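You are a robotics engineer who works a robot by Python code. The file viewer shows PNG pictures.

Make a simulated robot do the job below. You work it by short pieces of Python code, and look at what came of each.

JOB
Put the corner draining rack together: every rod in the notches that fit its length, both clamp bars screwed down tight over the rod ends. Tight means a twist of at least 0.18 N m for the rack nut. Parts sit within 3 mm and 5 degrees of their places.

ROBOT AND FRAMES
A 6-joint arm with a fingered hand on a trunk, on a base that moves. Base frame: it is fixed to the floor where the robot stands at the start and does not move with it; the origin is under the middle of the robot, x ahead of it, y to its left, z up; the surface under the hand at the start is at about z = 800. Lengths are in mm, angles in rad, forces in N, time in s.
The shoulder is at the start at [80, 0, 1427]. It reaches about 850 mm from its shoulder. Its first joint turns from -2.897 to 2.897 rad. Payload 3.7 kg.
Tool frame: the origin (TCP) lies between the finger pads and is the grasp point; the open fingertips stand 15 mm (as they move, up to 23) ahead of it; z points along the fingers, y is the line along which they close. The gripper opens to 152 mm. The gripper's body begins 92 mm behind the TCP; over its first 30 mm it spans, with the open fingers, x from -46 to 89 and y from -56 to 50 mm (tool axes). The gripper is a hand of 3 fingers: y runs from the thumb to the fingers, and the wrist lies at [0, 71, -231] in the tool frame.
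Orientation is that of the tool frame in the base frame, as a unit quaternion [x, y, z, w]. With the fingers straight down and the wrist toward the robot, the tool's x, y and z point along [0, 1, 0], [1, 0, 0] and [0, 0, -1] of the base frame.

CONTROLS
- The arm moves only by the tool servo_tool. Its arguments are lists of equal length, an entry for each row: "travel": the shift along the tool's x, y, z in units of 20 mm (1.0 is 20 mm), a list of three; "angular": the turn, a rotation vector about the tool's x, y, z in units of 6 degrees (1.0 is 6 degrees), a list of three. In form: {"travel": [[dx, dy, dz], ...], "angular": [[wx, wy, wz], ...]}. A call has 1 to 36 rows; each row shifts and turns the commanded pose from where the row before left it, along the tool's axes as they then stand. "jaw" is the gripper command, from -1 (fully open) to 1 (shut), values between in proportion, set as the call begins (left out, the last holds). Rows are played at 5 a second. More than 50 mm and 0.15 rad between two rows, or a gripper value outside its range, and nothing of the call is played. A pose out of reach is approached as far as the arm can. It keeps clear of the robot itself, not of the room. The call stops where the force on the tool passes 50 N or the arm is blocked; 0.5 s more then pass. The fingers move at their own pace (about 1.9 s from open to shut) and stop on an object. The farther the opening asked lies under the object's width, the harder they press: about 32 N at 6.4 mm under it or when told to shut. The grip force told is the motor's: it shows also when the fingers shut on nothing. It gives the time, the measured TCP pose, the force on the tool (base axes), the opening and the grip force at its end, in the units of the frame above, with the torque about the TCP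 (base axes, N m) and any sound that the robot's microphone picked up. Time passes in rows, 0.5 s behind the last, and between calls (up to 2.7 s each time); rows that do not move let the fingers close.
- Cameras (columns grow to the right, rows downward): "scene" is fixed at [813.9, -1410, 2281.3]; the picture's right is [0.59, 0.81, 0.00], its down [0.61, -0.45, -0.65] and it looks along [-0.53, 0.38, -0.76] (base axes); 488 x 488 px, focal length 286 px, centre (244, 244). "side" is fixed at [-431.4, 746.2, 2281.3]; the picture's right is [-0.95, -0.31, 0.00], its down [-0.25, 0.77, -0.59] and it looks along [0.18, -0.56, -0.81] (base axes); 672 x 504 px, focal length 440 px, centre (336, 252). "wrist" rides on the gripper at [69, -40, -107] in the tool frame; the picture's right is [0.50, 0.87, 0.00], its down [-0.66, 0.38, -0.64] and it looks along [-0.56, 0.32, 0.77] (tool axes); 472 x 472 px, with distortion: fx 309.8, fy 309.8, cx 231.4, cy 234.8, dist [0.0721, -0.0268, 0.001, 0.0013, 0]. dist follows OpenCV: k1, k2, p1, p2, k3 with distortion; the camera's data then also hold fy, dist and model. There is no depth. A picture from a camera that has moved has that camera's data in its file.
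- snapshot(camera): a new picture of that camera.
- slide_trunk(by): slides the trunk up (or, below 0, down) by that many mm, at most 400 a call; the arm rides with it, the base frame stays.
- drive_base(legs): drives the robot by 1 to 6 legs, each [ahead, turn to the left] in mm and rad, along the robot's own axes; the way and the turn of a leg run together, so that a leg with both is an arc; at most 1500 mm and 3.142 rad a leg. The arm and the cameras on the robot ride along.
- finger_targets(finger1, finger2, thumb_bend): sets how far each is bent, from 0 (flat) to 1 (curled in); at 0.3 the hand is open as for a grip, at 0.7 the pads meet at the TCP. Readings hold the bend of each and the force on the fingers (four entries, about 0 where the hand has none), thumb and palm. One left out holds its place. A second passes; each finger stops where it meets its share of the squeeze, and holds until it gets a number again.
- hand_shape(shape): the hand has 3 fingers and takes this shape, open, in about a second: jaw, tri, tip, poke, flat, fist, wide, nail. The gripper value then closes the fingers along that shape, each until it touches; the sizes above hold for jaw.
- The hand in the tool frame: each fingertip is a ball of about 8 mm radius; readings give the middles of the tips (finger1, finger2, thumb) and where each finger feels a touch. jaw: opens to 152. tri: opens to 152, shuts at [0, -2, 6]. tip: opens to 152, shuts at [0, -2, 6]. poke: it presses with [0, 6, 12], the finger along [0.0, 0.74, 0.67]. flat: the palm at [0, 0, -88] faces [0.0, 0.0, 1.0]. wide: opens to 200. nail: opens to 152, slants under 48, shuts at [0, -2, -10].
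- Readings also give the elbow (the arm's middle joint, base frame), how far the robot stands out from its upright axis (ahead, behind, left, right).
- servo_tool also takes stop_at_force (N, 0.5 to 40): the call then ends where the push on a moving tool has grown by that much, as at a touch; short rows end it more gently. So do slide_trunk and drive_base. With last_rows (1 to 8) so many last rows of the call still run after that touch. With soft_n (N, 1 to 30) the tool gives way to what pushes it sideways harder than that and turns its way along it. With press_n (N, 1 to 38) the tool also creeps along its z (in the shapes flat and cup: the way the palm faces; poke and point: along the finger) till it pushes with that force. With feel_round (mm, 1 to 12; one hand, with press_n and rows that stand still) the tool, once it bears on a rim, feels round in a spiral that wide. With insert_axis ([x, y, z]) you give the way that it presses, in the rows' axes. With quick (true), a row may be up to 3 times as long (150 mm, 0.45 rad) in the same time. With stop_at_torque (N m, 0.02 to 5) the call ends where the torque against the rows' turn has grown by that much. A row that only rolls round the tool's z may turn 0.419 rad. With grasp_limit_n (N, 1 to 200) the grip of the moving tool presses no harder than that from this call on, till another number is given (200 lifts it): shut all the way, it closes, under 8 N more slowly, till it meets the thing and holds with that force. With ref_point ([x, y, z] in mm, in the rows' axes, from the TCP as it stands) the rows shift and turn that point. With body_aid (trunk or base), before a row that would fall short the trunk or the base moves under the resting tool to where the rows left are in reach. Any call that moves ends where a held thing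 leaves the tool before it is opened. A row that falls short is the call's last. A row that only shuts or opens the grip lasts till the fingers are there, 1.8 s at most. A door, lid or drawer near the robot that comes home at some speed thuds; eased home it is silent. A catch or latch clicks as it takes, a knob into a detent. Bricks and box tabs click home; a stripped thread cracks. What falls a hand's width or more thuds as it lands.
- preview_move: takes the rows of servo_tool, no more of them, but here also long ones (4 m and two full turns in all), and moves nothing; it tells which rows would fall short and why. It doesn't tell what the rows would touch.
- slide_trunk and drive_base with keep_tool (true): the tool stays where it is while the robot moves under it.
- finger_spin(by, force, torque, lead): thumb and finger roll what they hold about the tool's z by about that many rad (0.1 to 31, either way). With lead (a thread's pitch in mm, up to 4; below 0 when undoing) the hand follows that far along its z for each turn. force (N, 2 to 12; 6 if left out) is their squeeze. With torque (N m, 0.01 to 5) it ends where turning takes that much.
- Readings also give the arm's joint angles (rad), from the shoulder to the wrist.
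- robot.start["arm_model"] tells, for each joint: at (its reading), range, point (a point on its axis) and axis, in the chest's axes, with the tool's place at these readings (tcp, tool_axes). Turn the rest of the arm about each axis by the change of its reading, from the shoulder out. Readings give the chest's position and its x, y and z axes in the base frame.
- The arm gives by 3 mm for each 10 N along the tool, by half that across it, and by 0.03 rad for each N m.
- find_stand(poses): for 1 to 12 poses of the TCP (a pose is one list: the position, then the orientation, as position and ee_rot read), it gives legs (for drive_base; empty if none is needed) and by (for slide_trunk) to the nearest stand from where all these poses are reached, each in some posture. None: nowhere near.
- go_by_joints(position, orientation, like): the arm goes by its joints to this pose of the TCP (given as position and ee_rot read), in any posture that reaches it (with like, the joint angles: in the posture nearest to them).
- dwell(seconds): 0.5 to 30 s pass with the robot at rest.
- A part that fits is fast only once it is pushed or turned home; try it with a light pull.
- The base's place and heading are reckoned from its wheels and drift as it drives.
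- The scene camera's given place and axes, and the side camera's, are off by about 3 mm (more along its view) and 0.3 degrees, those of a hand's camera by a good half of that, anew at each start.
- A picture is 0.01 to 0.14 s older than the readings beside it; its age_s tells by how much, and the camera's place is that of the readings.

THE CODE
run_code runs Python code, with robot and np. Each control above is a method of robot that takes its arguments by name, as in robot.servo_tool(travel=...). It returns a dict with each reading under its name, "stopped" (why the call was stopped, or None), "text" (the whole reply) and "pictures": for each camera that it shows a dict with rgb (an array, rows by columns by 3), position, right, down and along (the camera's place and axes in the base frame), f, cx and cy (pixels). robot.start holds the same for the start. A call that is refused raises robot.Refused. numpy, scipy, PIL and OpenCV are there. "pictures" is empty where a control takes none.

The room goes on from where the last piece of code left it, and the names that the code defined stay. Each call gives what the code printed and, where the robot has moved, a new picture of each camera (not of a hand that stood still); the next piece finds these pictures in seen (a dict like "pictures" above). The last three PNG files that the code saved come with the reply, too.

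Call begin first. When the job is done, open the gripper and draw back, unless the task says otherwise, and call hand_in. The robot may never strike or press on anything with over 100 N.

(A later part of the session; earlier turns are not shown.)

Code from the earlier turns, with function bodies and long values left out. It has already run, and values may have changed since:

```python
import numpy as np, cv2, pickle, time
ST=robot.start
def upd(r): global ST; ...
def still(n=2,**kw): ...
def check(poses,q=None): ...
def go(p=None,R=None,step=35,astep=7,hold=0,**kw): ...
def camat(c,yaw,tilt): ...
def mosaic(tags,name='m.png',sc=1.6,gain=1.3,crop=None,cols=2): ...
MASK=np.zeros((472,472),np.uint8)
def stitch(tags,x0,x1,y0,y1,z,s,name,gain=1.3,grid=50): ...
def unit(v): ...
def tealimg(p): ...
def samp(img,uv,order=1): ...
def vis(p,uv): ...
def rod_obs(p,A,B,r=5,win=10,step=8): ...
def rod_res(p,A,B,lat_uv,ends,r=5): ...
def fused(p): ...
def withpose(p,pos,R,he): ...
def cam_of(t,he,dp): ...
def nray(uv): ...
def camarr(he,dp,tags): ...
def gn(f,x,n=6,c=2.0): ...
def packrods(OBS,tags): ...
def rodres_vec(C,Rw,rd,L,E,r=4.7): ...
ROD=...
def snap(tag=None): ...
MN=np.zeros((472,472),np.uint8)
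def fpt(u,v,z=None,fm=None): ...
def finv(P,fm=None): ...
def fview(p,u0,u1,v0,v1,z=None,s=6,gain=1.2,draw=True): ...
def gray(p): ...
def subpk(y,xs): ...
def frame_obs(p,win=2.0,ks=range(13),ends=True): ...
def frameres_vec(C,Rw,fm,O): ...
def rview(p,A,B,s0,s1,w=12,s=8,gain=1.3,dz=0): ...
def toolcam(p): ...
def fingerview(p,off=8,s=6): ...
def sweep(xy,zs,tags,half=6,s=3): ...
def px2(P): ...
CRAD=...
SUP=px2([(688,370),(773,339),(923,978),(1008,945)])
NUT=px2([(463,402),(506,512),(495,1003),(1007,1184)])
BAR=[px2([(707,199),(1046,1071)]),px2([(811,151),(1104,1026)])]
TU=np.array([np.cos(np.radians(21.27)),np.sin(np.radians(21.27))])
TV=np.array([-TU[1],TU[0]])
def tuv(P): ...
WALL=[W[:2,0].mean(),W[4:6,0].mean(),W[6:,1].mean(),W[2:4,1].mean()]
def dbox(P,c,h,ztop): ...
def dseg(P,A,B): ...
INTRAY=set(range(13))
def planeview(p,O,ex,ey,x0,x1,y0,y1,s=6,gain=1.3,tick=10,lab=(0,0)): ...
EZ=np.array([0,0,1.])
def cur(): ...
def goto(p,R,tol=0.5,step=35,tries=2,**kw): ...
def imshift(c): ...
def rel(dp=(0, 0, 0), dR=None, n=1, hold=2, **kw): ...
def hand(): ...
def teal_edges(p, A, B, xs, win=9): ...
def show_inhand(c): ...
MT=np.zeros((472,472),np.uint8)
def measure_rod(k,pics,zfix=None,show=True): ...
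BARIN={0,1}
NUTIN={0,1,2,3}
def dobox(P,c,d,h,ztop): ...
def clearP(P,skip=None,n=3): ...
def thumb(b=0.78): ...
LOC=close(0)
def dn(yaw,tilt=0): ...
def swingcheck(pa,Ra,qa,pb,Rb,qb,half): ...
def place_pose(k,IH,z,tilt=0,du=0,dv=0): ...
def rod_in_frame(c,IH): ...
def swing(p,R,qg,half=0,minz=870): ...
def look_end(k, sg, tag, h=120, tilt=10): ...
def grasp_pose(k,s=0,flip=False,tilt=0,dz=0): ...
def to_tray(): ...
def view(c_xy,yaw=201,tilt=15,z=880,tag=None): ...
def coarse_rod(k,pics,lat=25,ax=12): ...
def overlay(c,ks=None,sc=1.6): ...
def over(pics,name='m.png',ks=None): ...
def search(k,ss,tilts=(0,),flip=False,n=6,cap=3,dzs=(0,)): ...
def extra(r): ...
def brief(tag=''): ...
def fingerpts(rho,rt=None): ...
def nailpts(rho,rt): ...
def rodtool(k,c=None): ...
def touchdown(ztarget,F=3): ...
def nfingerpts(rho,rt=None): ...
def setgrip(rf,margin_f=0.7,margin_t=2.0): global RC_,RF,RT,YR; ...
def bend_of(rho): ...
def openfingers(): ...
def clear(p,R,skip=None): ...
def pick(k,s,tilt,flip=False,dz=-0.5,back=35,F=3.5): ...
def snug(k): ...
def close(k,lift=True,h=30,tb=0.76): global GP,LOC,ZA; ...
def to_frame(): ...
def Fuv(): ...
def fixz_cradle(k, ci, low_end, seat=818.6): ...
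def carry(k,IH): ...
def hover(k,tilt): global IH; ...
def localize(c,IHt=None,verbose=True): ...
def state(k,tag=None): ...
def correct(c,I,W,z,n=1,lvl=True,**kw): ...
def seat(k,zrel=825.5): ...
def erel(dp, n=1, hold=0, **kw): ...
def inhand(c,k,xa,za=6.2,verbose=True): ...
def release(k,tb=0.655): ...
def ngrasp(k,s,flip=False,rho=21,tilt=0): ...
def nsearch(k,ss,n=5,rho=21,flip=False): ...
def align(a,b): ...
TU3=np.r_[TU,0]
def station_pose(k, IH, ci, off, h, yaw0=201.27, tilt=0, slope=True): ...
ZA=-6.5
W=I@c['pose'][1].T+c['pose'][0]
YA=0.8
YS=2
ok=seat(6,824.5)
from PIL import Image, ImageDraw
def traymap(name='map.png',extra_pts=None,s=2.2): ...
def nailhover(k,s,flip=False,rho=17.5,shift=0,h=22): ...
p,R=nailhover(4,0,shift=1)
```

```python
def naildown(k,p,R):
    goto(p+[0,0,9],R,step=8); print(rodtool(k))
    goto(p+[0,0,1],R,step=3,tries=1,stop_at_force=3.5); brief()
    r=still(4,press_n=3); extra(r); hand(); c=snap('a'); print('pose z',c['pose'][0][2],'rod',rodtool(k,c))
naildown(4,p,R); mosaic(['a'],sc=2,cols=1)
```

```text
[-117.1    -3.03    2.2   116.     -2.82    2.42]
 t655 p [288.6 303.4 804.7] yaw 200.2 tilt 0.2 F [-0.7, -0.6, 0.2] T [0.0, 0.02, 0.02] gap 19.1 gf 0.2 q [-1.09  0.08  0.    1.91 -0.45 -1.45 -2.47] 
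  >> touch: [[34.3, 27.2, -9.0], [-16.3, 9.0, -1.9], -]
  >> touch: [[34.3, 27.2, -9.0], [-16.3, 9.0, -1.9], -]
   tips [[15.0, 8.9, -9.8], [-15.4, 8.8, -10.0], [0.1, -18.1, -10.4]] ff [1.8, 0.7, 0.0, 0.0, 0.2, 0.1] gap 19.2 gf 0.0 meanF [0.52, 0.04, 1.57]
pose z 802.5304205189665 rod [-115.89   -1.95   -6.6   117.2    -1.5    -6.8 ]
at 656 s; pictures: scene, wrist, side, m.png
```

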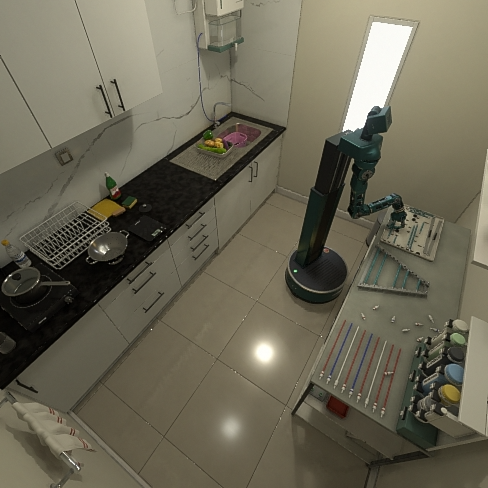

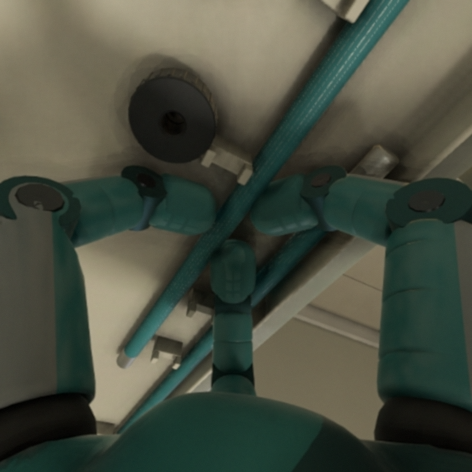

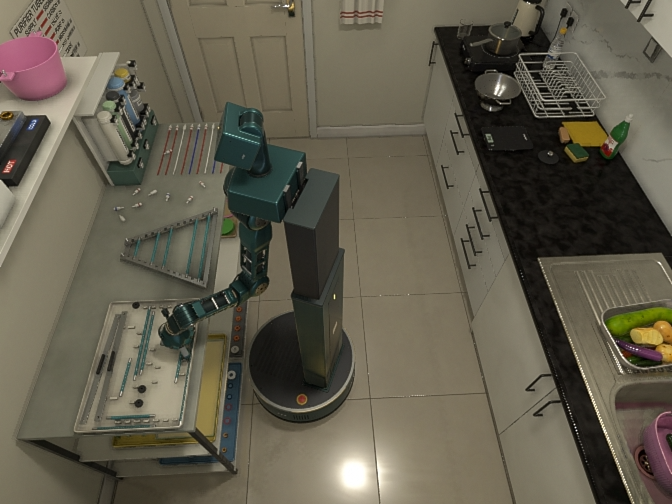

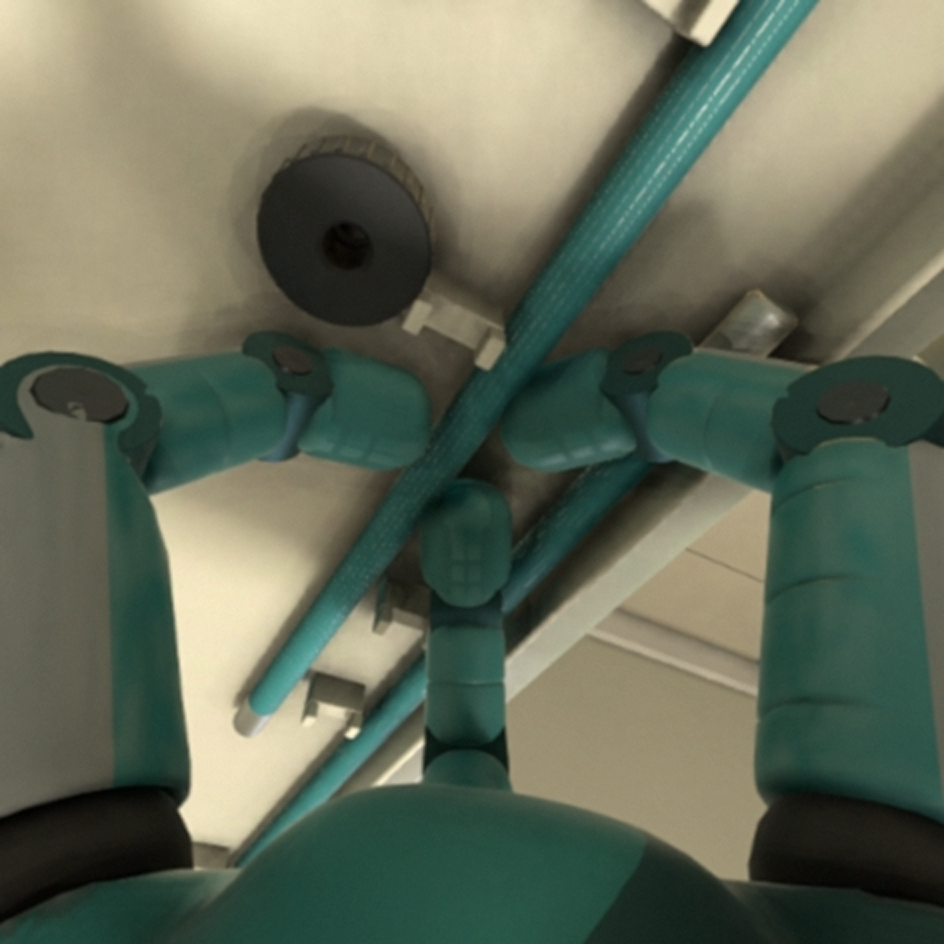

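```python
def nailshut(k,F=5,h=8):
    global LOC,ZA,YA,YS
    r=still(8,jaw=1,grasp_limit_n=F,press_n=3); extra(r); hand(); c=snap('a'); LOC=rodtool(k,c).reshape(2,3); print('pose z',c['pose'][0][2],LOC.ravel())
    t=ST['fingertips']; YA=((t[0][1]+t[1][1])/2+t[2][1])/2-0.8; YS=0.7; ZA=-6.5
    inhand(c,k,LOC[0,0],ZA)
    rel((0,0,h),n=max(1,h//8),hold=2); hand(); c=snap('b'); return inhand(c,k,LOC[0,0],ZA)
IH=nailshut(4); mosaic(['a','b'])
```

```text
>> touch: [[5.3, -0.3, -5.6], [-5.1, 0.3, -7.1], [-0.2, -11.0, -8.2]]
  >> touch: [[5.3, -0.3, -5.6], [-5.1, 0.3, -7.1], [-0.2, -11.0, -8.2]]
   tips [[8.4, 4.3, -9.5], [-8.1, 4.4, -10.0], [0.1, -17.0, -10.1]] ff [8.1, 6.8, 0.0, 0.1, 6.2, 0.0] gap 9.1 gf 5.2 meanF [-2.1, -0.74, 3.08]
pose z 802.621623557026 [-116.36   -4.08   -6.62  116.74   -3.65   -6.62]
inhand [-116.36   -7.43   -6.43] [116.74  -6.83  -6.56] n 18 [0] res [ 0.   -0.    0.    0.   -0.01 -0.02  0.05]
  >> touch: [[6.5, -0.4, -7.1], [-5.6, -1.5, -7.2], [-0.1, -12.5, -8.2]]
   tips [[7.3, 3.8, -10.1], [-6.4, 3.8, -11.3], [0.1, -17.0, -10.1]] ff [6.4, 4.6, 0.1, 0.0, 6.6, 0.0] gap 9.1 gf 5.2 meanF [-1.3, -0.56, -0.95]
inhand [-116.38  -11.22   -8.39] [116.57  -3.8   -4.53] n 18 [0] res [-0.03 -0.   -0.05  0.06 -0.55  0.55  0.64]
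at 659 s; pictures: scene, wrist, side, m.png
```

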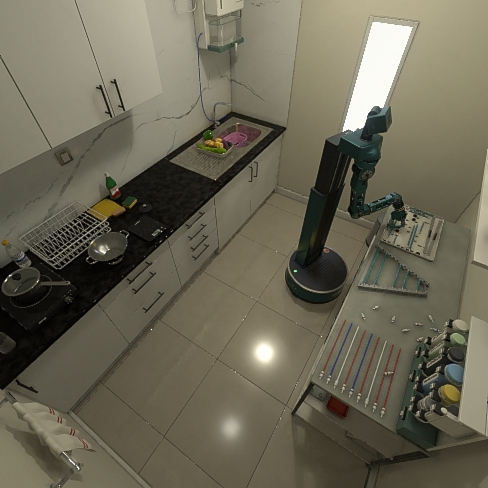

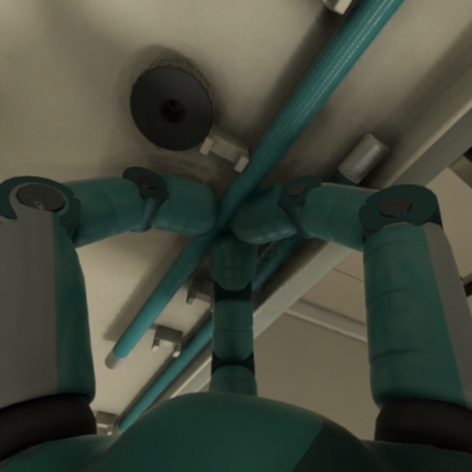

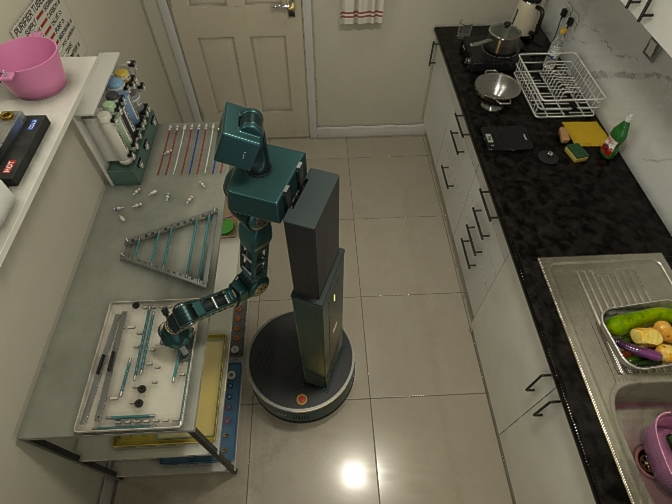

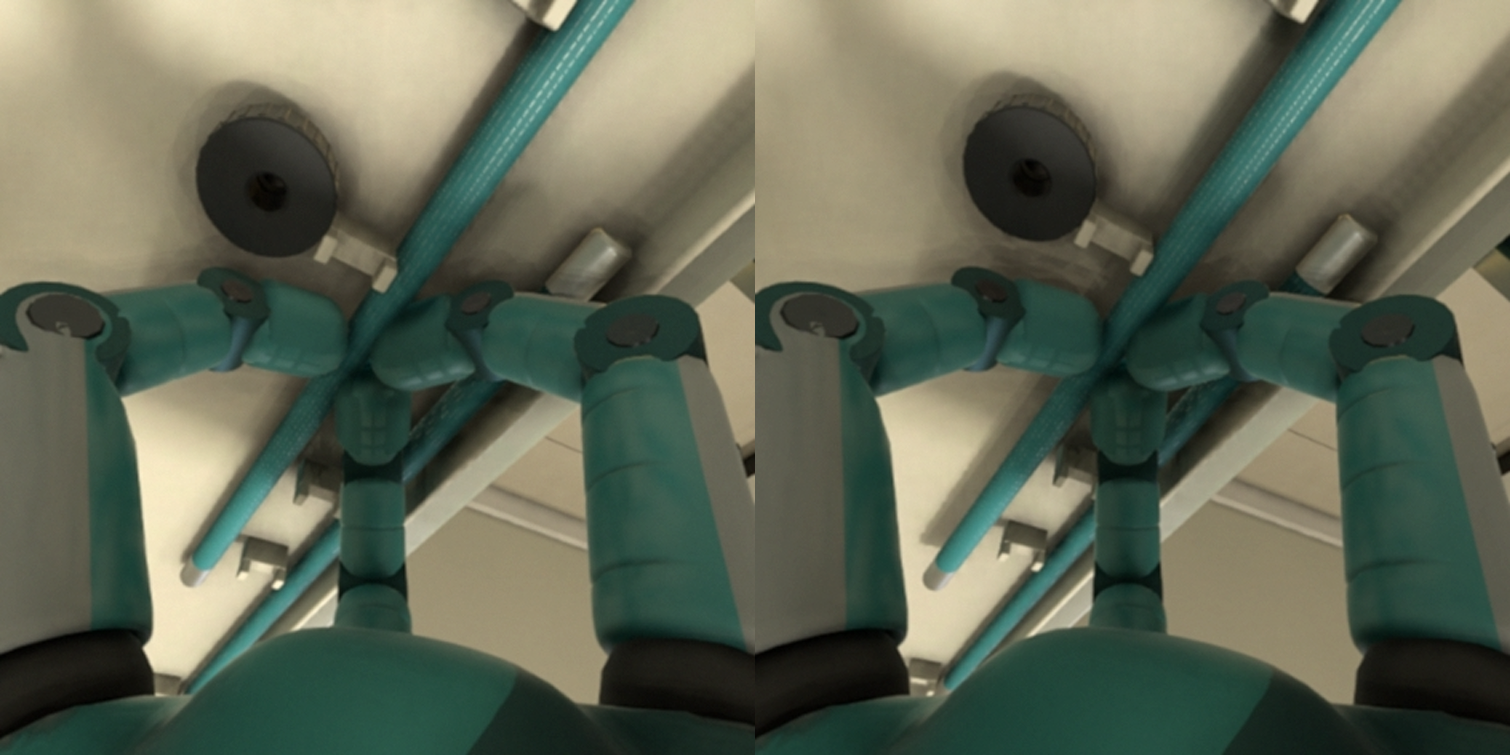

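```python
rel(-TU3*2,hold=0); rel((0,0,24),n=3,hold=2); hand(); c=snap('a'); IH=inhand(c,4,LOC[0,0],ZA)
def tostation(k,ci,off,yaw0=201.27):
    global IH,W
    p,R=station_pose(k,IH,ci,off,0,yaw0); print(clearP(np.vstack([nfingerpts(r_) for r_ in (19,14,9)])@R.T+p,k))
    p,R=station_pose(k,IH,ci,off,24,yaw0); goto(p,R,step=10,tries=1); hand()
    c=snap('a'); IH=inhand(c,k,LOC[0,0],ZA)
    p,R=station_pose(k,IH,ci,off,7,yaw0); goto(p,R,step=6); c=snap('b'); IH=inhand(c,k,LOC[0,0],ZA)
    W=IH@c['pose'][1].T+c['pose'][0]; print(tuv(W).ravel(),W[:,2],tuv(CRAD[ci]))
if ST['finger_gap']>6: tostation(4,10,-40)
mosaic(['a','b'])
```

```text
>> touch: [[5.3, -0.3, -7.3], [-4.8, -0.6, -6.0], [-0.2, -12.3, -7.7]]
  >> touch: [[6.0, -0.9, -7.4], [-5.4, -0.8, -6.1], [-0.3, -12.4, -7.9]]
   tips [[7.3, 3.8, -10.1], [-6.4, 3.8, -11.3], [0.1, -17.0, -10.1]] ff [4.9, 5.7, 0.0, 0.0, 6.8, 0.1] gap 9.1 gf 4.9 meanF [-0.01, -0.18, -0.48]
inhand [-116.38   -8.77   -8.14] [116.69  -6.25  -4.74] n 18 [0] res [-0.02 -0.   -0.04  0.08 -0.55  0.49  0.22]
[(10.4, 'nut2'), (10.8, 'cr10'), (13.9, 'rod5')]
   tips [[7.3, 3.8, -10.1], [-6.4, 3.8, -11.3], [0.1, -17.0, -10.1]] ff [5.0, 5.8, 0.0, 0.0, 6.9, 0.1] gap 9.1 gf 4.6 meanF [0.19, 0.04, -0.85]
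inhand [-116.38   -8.79   -8.17] [116.68  -6.34  -4.69] n 18 [0] res [-0.02 -0.   -0.04  0.1  -0.63  0.5   0.21]
inhand [-116.38   -8.77   -8.23] [116.68  -6.42  -4.62] n 18 [0] res [-0.02 -0.   -0.04  0.11 -0.67  0.52  0.2 ]
[458.51 328.82 459.17  96.1 ] [830.67 817.42] [458.77 251.72]
at 665 s; pictures: scene, wrist, side, m.png
```

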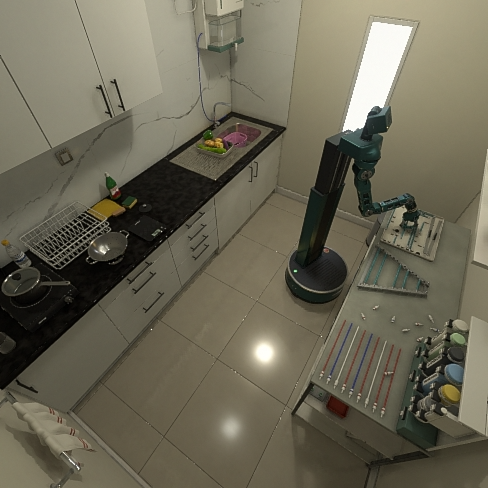

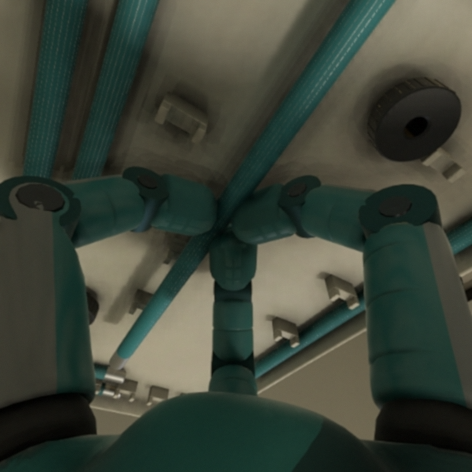

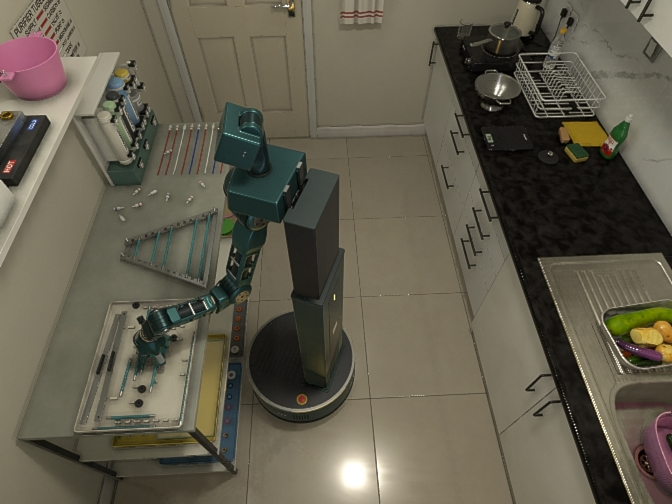

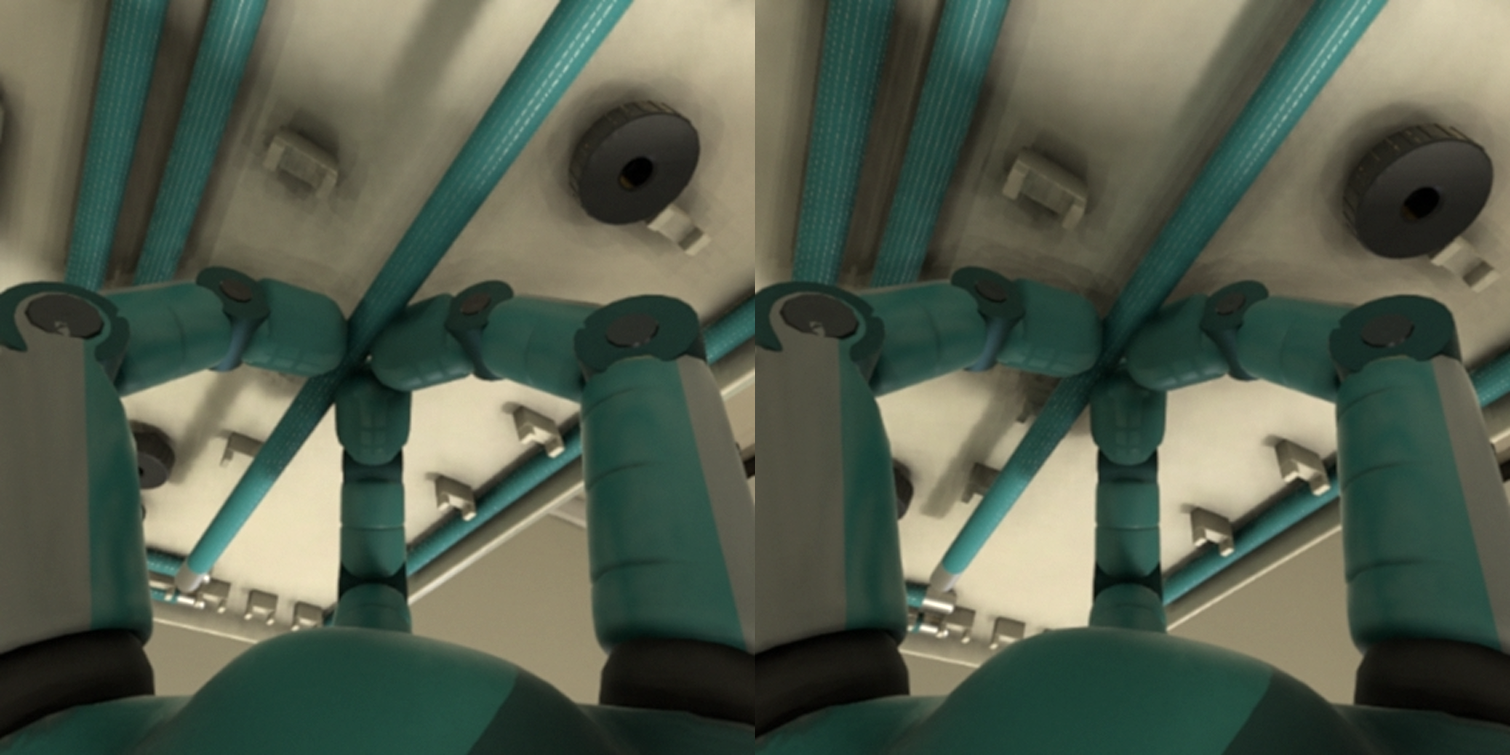

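```python
def laydown(k,ci,off,yaw0=201.27,lim=10):
    global YA,YS
    p,R=station_pose(k,IH,ci,off,-0.3,yaw0); goto(p,R,step=3,tries=1,stop_at_force=3.5); c=snap('c'); I=inhand(c,k,LOC[0,0],ZA); brief()
    W=I@c['pose'][1].T+c['pose'][0]; print(tuv(W).ravel(),W[:,2])
    r=still(4,jaw=0.68); extra(r); hand()
    erel((0,0,12),n=2); erel((0,0,45),n=2,hold=1)
    if tuv(W)[0,1]<tuv(W)[1,1]: W=W[::-1]
    ROD[k]=W.copy(); le=1 if off<0 else 0; fixz_cradle(k,ci,le)
    upd(robot.hand_shape(shape='tip')); still(1,grasp_limit_n=lim); c1=snap('a'); c1['mask']=MASK; openfingers(); openfingers()
    m=ROD[k].mean(0); c2=view(m[:2]+TV*-60+TU*30,z=865,tag='b')
    measure_rod(k,[c1,c2]); fixz_cradle(k,ci,le); over([c1,c2]); YA=0.8; YS=2
    search(k,[-6,-3,0,3,6],tilts=(0,5,-5),n=2)
laydown(4,10,-40)
```

```text
inhand [-116.38   -8.89   -8.64] [116.66  -6.15  -4.28] n 18 [0] res [-0.03 -0.   -0.05  0.06 -0.57  0.62  0.24]
 t666 p [342.3 361.8 810.4] yaw 201.9 tilt 2.5 F [-0.2, -0.6, 2.2] T [0.04, -0.01, 0.04] gap 9.1 gf 4.9 q [-1.02  0.27  0.    1.66 -0.37 -1.34 -2.52] 
[458.4  328.6  458.52  95.93] [823.73 809.58]
   tips [[17.8, 10.5, -9.7], [-18.3, 10.3, -10.1], [-0.3, -22.0, -11.0]] ff [0.1, 0.0, 0.0, 0.1, 0.0, 0.0] gap 24.3 gf 0.1 meanF [0.01, -0.13, 0.49]
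z [823.1 810. ]
rod 4 moved [ 0.44  1.14 -0.   -3.12 -0.28 -0.  ] uv [459.23 329.5  455.51  96.8 ] n [(23, [0]), (7, [])] rms 0.07
z [823.17 810.01]
4 (6.7, 0, 0, 0, [(6.7, 'cr10'), (14.9, 'cr13'), (16.1, 'cr14')])
4 (4.6, -3, 0, 0, [(4.6, 'cr10'), (11.9, 'cr13'), (19.1, 'cr14')])
at 674 s; pictures: scene, wrist, side, m.png
```

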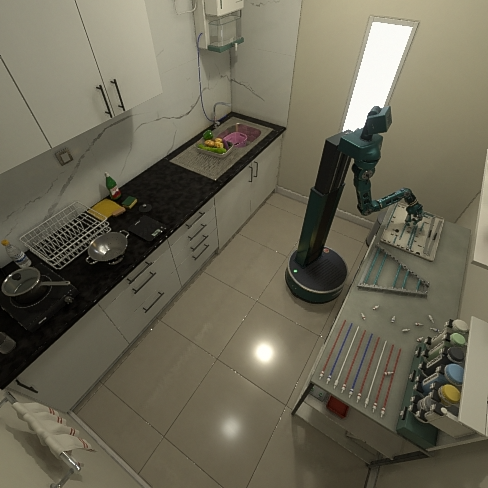

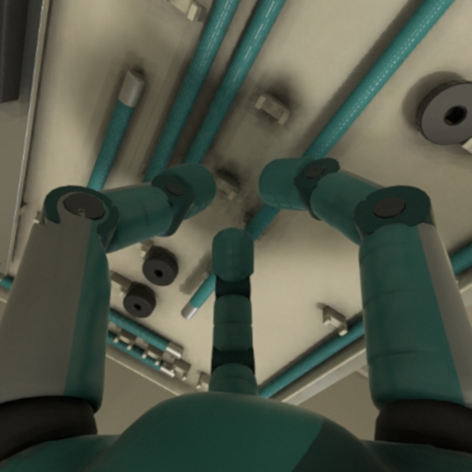

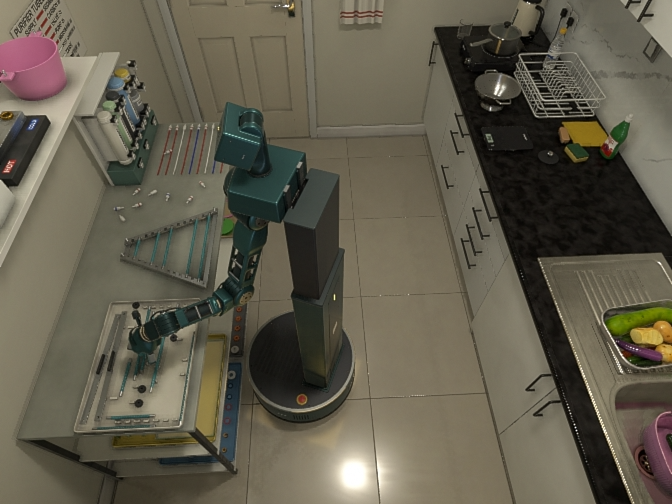

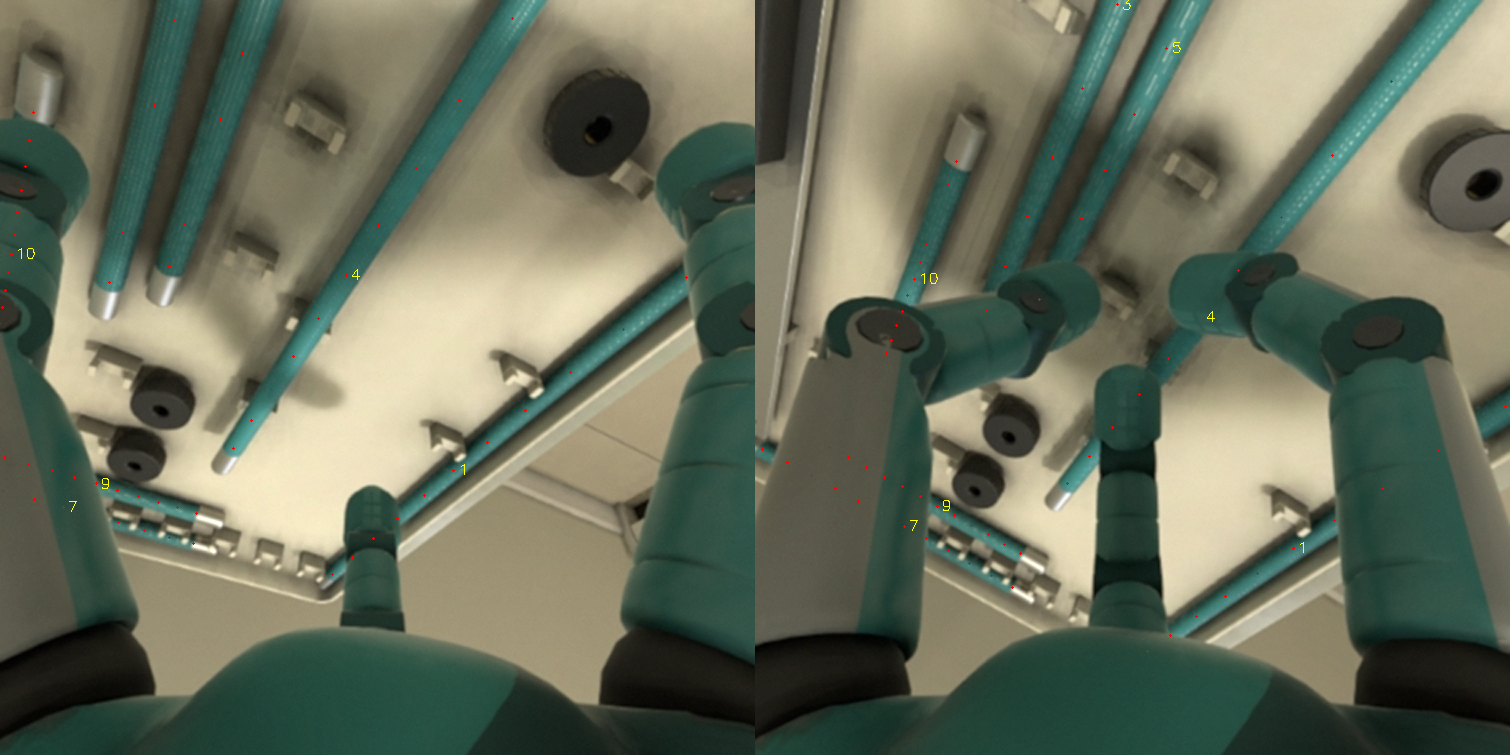

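```python
def good(IH): 
    ff=ST['finger forces']; g=IH[0]+(IH[1]-IH[0])*(-IH[0,0]/(IH[1,0]-IH[0,0]))
    return min(ff[0],ff[1])>1.5 and ff[4]>5 and abs(IH[1,2]-IH[0,2])<0.05*(IH[1,0]-IH[0,0]) and -2.5<g[1]<2
if pick(4,0,0,dz=0):
    snug(4); IH=close(4,tb=0.738,h=24)
    if good(IH): carry(4,IH); hover(4,5); mosaic(['p0','p1'])
    else: mosaic(['p1','p2'])
```

```text
[(6.7, 'cr10'), (14.9, 'cr13'), (16.1, 'cr14')]
down t678 p [345.9 364.  820.6] yaw 200.2 tilt 3.4 F [-0.3, 0.7, -0.3] T [-0.01, 0.0, -0.01] gap 19.4 gf 0.1 q [-1.01  0.29  0.    1.69 -0.37 -1.38 -2.5 ] 
err [-0.85  0.09 -0.94] rod in tool [-116.23   -3.11    5.27  116.88   -3.83    4.8 ]
snug 2.818606670555111
  >> touch: [[20.4, 4.5, 6.5], [-18.2, 5.4, 5.9], [-0.7, -4.8, 4.9]]
   tips [[19.6, 10.2, 6.1], [-19.2, 10.9, 6.2], [-0.3, -11.7, 7.3]] ff [3.7, 2.9, 0.1, 0.0, 6.7, 0.0] gap 14.2 gf 7.0 meanF [-0.13, 0.05, 0.21]
expected in hand [-116.64   -0.32    5.11  116.46   -1.31    4.58]
inhand [-116.64   -0.98    5.35] [116.46  -0.02   4.49] n 18 [0] res [ 0.   -0.    0.01  0.1  -0.65 -0.12  0.08]
  >> touch: [[19.1, 4.6, 4.7], [-19.0, 5.1, 4.6], [-1.1, -5.1, 5.1]]
   tips [[19.6, 10.2, 6.1], [-19.2, 10.9, 6.2], [-0.3, -11.7, 7.3]] ff [3.2, 3.4, 0.0, 0.0, 6.7, 0.0] gap 14.2 gf 6.7 meanF [-0.24, 0.23, -0.44]
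inhand [-116.64   -0.69    5.18] [116.46  -0.18   4.64] n 18 [0] res [ 0.   -0.    0.01  0.09 -0.62 -0.08  0.04]
  >> touch: [[19.7, 4.5, 5.0], [-19.0, 5.0, 4.9], [-0.2, -4.5, 5.2]]
  >> touch: [[18.5, 5.5, 4.7], [-19.6, 5.2, 5.6], [0.1, -4.8, 4.9]]
   tips [[19.6, 10.2, 6.1], [-19.2, 10.9, 6.2], [0.3, -9.2, 7.0]] ff [3.1, 3.3, 0.0, 0.0, 6.3, 0.0] gap 14.3 gf 5.9 meanF [-0.24, 0.23, -0.44]
inhand [-116.64   -0.35    4.79] [116.46   0.5    4.96] n 18 [0] res [-0.   -0.   -0.    0.04 -0.36  0.02  0.07]
inhand [-116.64   -0.39    4.83] [116.46   0.5    4.92] n 18 [0] res [-0.   -0.   -0.    0.04 -0.37  0.01  0.08]
in frame [  -0.77  117.02  837.15    0.61 -116.07  838.77]
 t699 p [520.9 -74.5 842.3] yaw 201.9 tilt 5.0 F [0.8, 0.5, -0.1] T [-0.03, 0.0, 0.04] gap 14.3 gf 6.6 q [ 0.29  0.26  0.    1.78  0.46 -1.4   2.54]
at 699 s; pictures: scene, wrist, side, m.png
```

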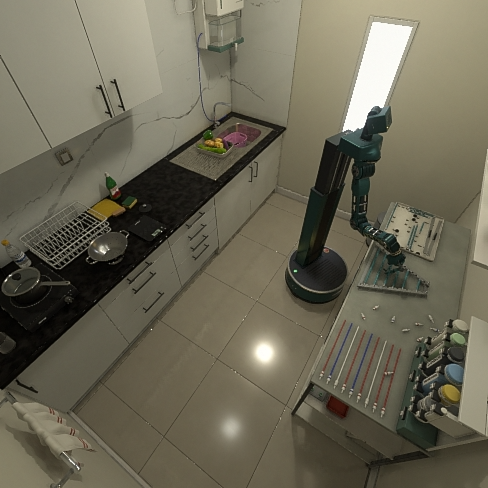

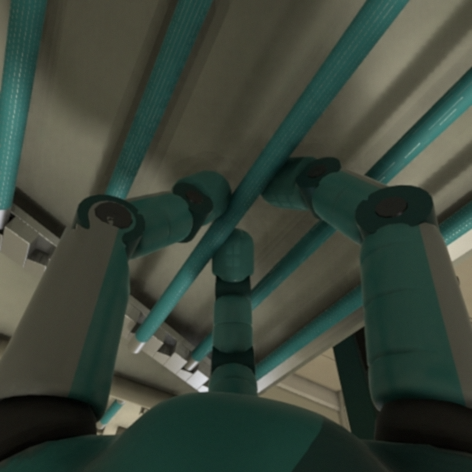

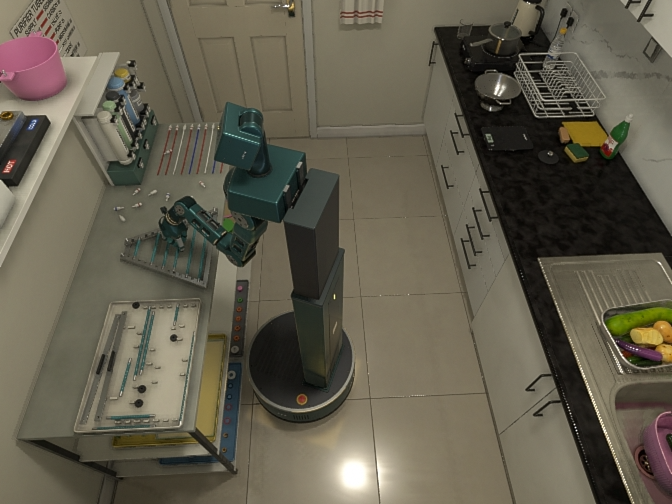

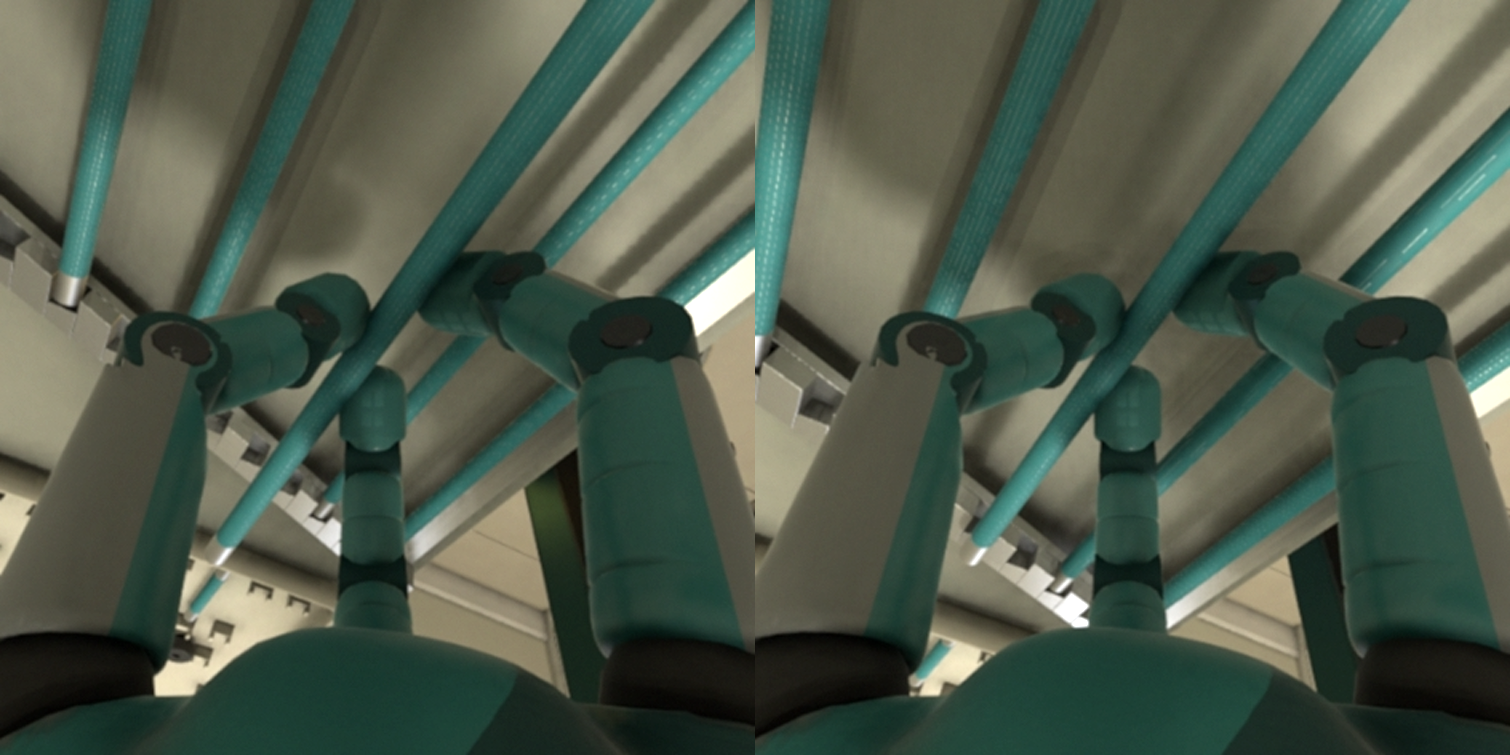

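```python
def finish(k,z=824.5):
    ok=seat(k,z); print(ok)
    if ok:
        release(k); look_end(k,1,'a'); look_end(k,-1,'b'); mosaic(['p1','a','b'],sc=1.3,cols=3)
    else: mosaic(['p0','p1'])
finish(4)
```

```text
rod ends u [-0.76  0.6 ] v mid 0.47 z [837.16 838.76] inhand [-0.4   4.82  0.51  4.93]
  >> touch: [[19.9, 5.1, 4.3], [-19.1, 5.1, 4.2], [0.0, -4.3, 5.6]]
  rod ends u [ 0.49 -0.35] v mid -0.02 z [835.16 833.8 ] inhand [-0.38  4.81  0.52  4.93]
  >> touch: [[24.0, 8.3, -5.9], [-23.2, 7.3, -2.0], [-0.4, -0.8, -3.1]]
  rod ends u [  0.2  -12.98] v mid 0.10 z [825.99 822.97] inhand [ 0.2   4.13 13.65  5.05]
   tips [[18.4, 9.1, 6.1], [-19.2, 10.9, 6.2], [-0.3, -4.6, 4.1]] ff [0.4, 0.8, 0.0, 0.1, 1.1, 0.1] gap 8.1 gf 1.2 meanF [0.04, -0.12, -0.64]
True
  >> touch: [-, [-18.4, 4.4, 3.5], -]
   tips [[18.8, 10.9, 5.4], [-17.9, 9.5, 6.6], [-0.1, -17.2, 4.9]] ff [0.0, 0.1, 0.0, 0.1, 0.0, 0.0] gap 18.8 gf 0.2 meanF [0.16, -0.09, -0.62]
at 709 s; pictures: scene, wrist, side, m.png
```

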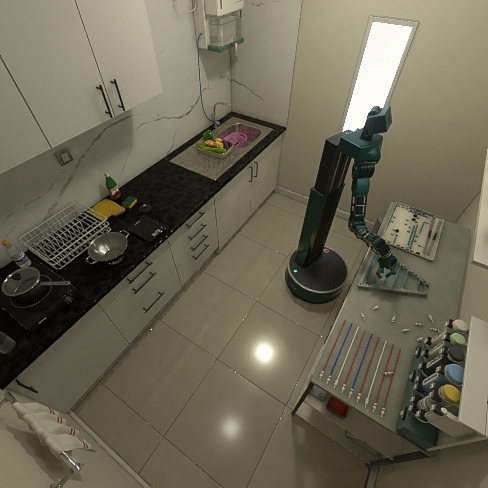

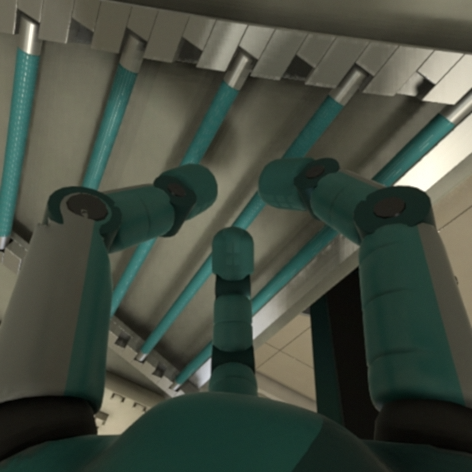

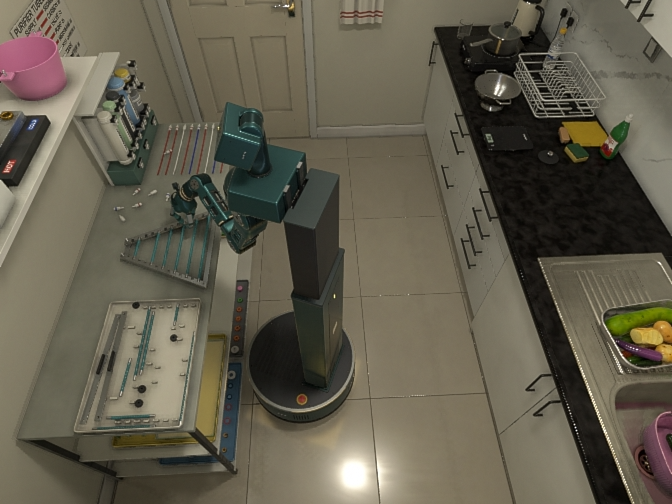

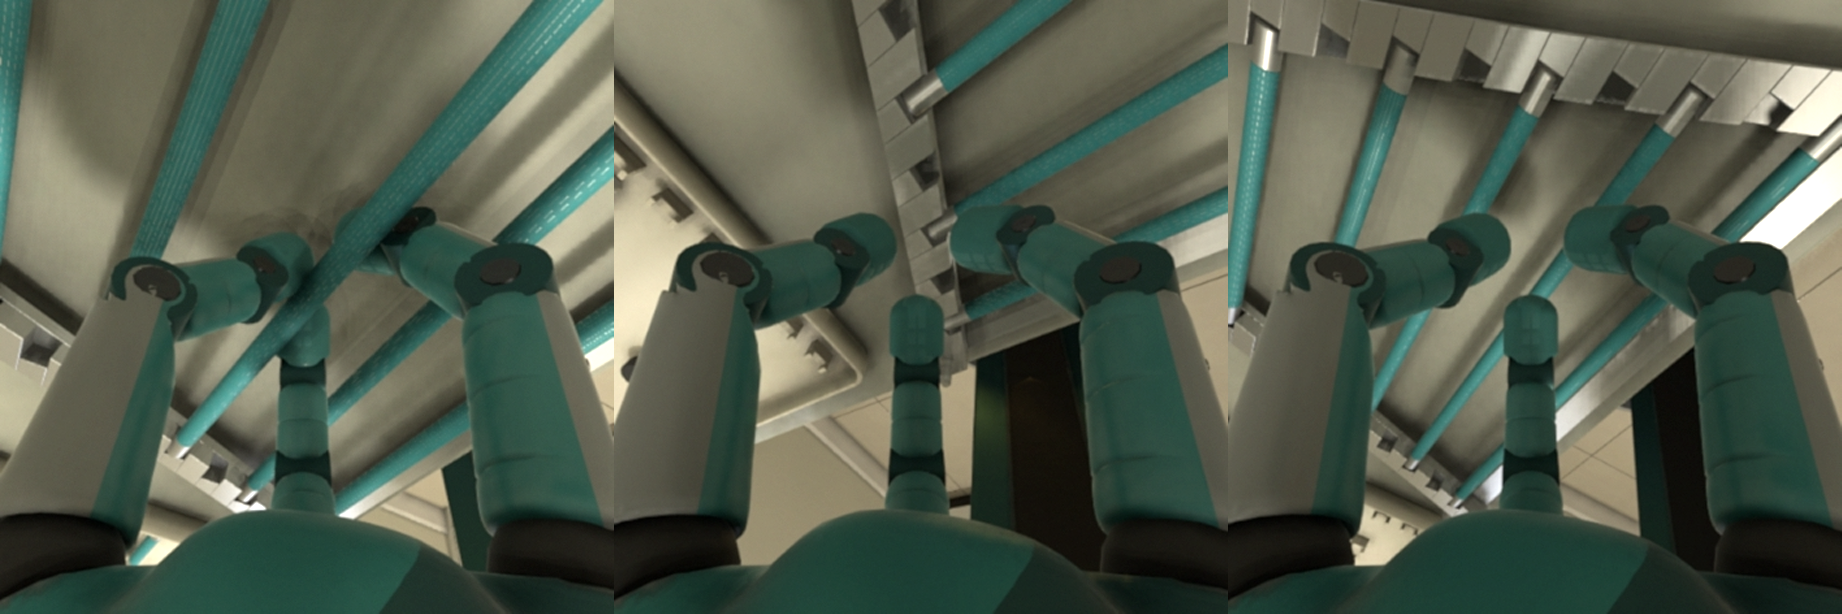

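```python
to_tray()
NP=lambda rho=17.5: np.vstack([nfingerpts(r_) for r_ in (rho,13)])
for s in (-12,-9,-6,0):
    for h,du in ((0,0),(3,0),(5,0),(0,6),(0,10),(0,14)):
        p,R=ngrasp(12,s,False,17.5); print(s,h,du,clearP(NP()@R.T+p+EZ*h+TU3*du,12))
```

```text
-12 0 0 [(-6.2, 'cr18'), (-1.5, 'cr21'), (11.4, 'cr19')]
-12 3 0 [(-4.8, 'cr18'), (-0.2, 'cr21'), (11.4, 'cr19')]
-12 5 0 [(-3.7, 'cr18'), (1.2, 'cr21'), (11.6, 'cr19')]
-12 0 6 [(-5.7, 'cr18'), (-1.4, 'cr21'), (6.4, 'cr19')]
-12 0 10 [(-2.1, 'cr18'), (0.3, 'cr21'), (3.6, 'cr19')]
-12 0 14 [(1.5, 'cr19'), (1.8, 'cr18'), (3.3, 'cr21')]
-9 0 0 [(-4.3, 'cr21'), (-4.0, 'cr18'), (12.9, 'cr19')]
-9 3 0 [(-2.3, 'cr21'), (-2.1, 'cr18'), (13.3, 'cr19')]
-9 5 0 [(-1.6, 'cr21'), (-1.3, 'cr18'), (13.5, 'cr19')]
-9 0 6 [(-3.8, 'cr18'), (-3.6, 'cr21'), (8.4, 'cr19')]
-9 0 10 [(-1.2, 'cr18'), (-0.6, 'cr21'), (5.8, 'cr19')]
-9 0 14 [(1.8, 'cr18'), (2.6, 'cr21'), (3.9, 'cr19')]
-6 0 0 [(-6.2, 'cr21'), (-1.3, 'cr18'), (14.8, 'cr19')]
-6 3 0 [(-5.2, 'cr21'), (0.1, 'cr18'), (15.2, 'cr19')]
-6 5 0 [(-3.9, 'cr21'), (1.4, 'cr18'), (15.6, 'cr19')]
-6 0 6 [(-4.9, 'cr21'), (-1.3, 'cr18'), (10.5, 'cr19')]
-6 0 10 [(-1.1, 'cr21'), (-0.1, 'cr18'), (8.1, 'cr19')]
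-6 0 14 [(2.6, 'cr18'), (2.6, 'cr21'), (6.5, 'cr19')]
0 0 0 [(-9.7, 'cr21'), (3.6, 'cr18'), (11.1, 'wall2')]
0 3 0 [(-7.3, 'cr21'), (5.2, 'cr18'), (12.6, 'wall2')]
0 5 0 [(-5.7, 'cr21'), (6.3, 'cr18'), (13.8, 'wall2')]
0 0 6 [(-4.9, 'cr21'), (3.6, 'cr18'), (11.1, 'wall2')]
0 0 10 [(-1.1, 'cr21'), (4.1, 'cr18'), (11.1, 'wall2')]
0 0 14 [(2.8, 'cr21'), (5.7, 'cr18'), (11.1, 'wall2')]
at 721 s; pictures: scene, wrist, side
```

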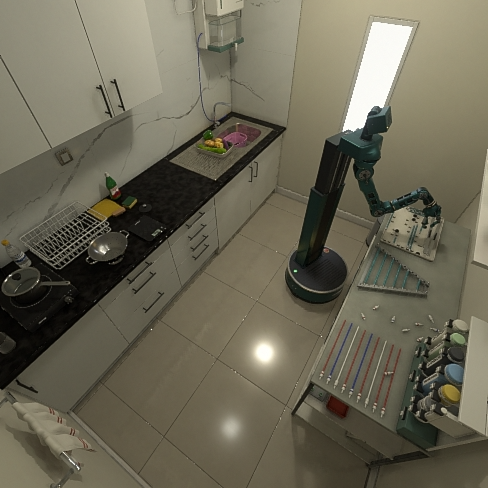

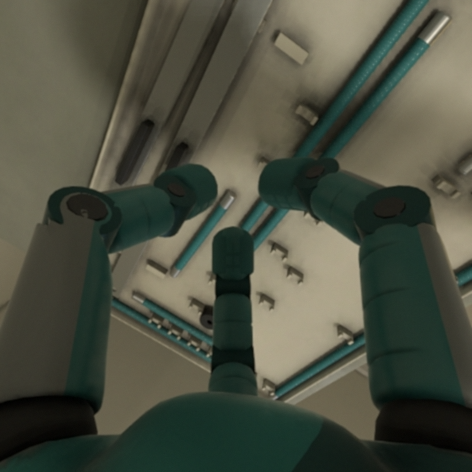

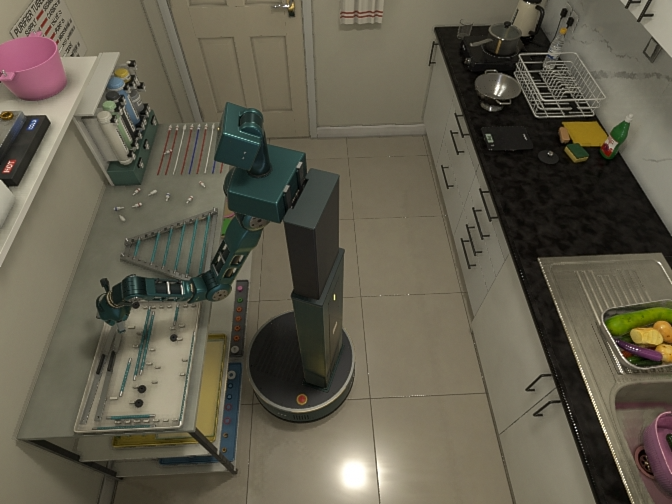

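```python
openfingers()
p,R=grasp_pose(12,0,False,0,0); print(p,clear(p,R,12),clear(p+TU3*15,R,12))
goto(p+[0,0,70],R,tries=1); c1=snap('a'); c1['mask']=MT
goto(p+[0,0,22],R,step=15); c2=snap('b'); c2['mask']=MT
measure_rod(12,[c1,c2]); p,R=grasp_pose(12,0,False,0,0)
goto(p+[0,0,8],R,step=8); goto(p+[0,0,1.0],R,step=3,tries=1,stop_at_force=3.5); brief(); print(rodtool(12))
rel(TU3*15,n=8,hold=3,stop_at_force=3.5); c=snap('c'); brief(); hand()
mosaic(['b','c'])
```

```text
[379.47 198.92 819.7 ] [(-3.9, 'cr21'), (9.1, 'cr18'), (18.0, 'wall2')] [(8.9, 'cr21'), (13.6, 'cr18'), (15.4, 'cr22')]
rod 12 moved [-0.64  0.28  0.   -0.65  0.28  0.  ] uv [427.9   76.77 428.07  19.67] n [(5, [1]), (0, [])] rms 0.01
 t729 p [379.6 199.8 821. ] yaw 201.6 tilt 0.0 F [0.3, 2.2, 2.8] T [-0.12, 0.01, 0.03] gap 18.6 gf 1.1 q [-0.64  0.03  0.    2.04 -0.17 -1.39 -2.91] 
[-27.76  -1.93  12.37  29.34  -1.79  12.33]
 t732 p [393.  204.7 820.2] yaw 201.5 tilt 0.1 F [-0.3, 0.0, 0.0] T [0.0, 0.02, -0.02] gap 18.9 gf 0.0 q [-0.62  0.07  0.    1.99 -0.16 -1.38 -2.92] 
   tips [[18.4, 11.0, 7.0], [-19.3, 11.5, 6.1], [-0.1, -17.2, 4.9]] ff [0.0, 0.0, 0.1, 0.0, 0.0, 0.1] gap 18.9 gf 0.0 meanF [0.24, 0.19, 0.32]
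at 732 s; pictures: scene, wrist, side, m.png
```

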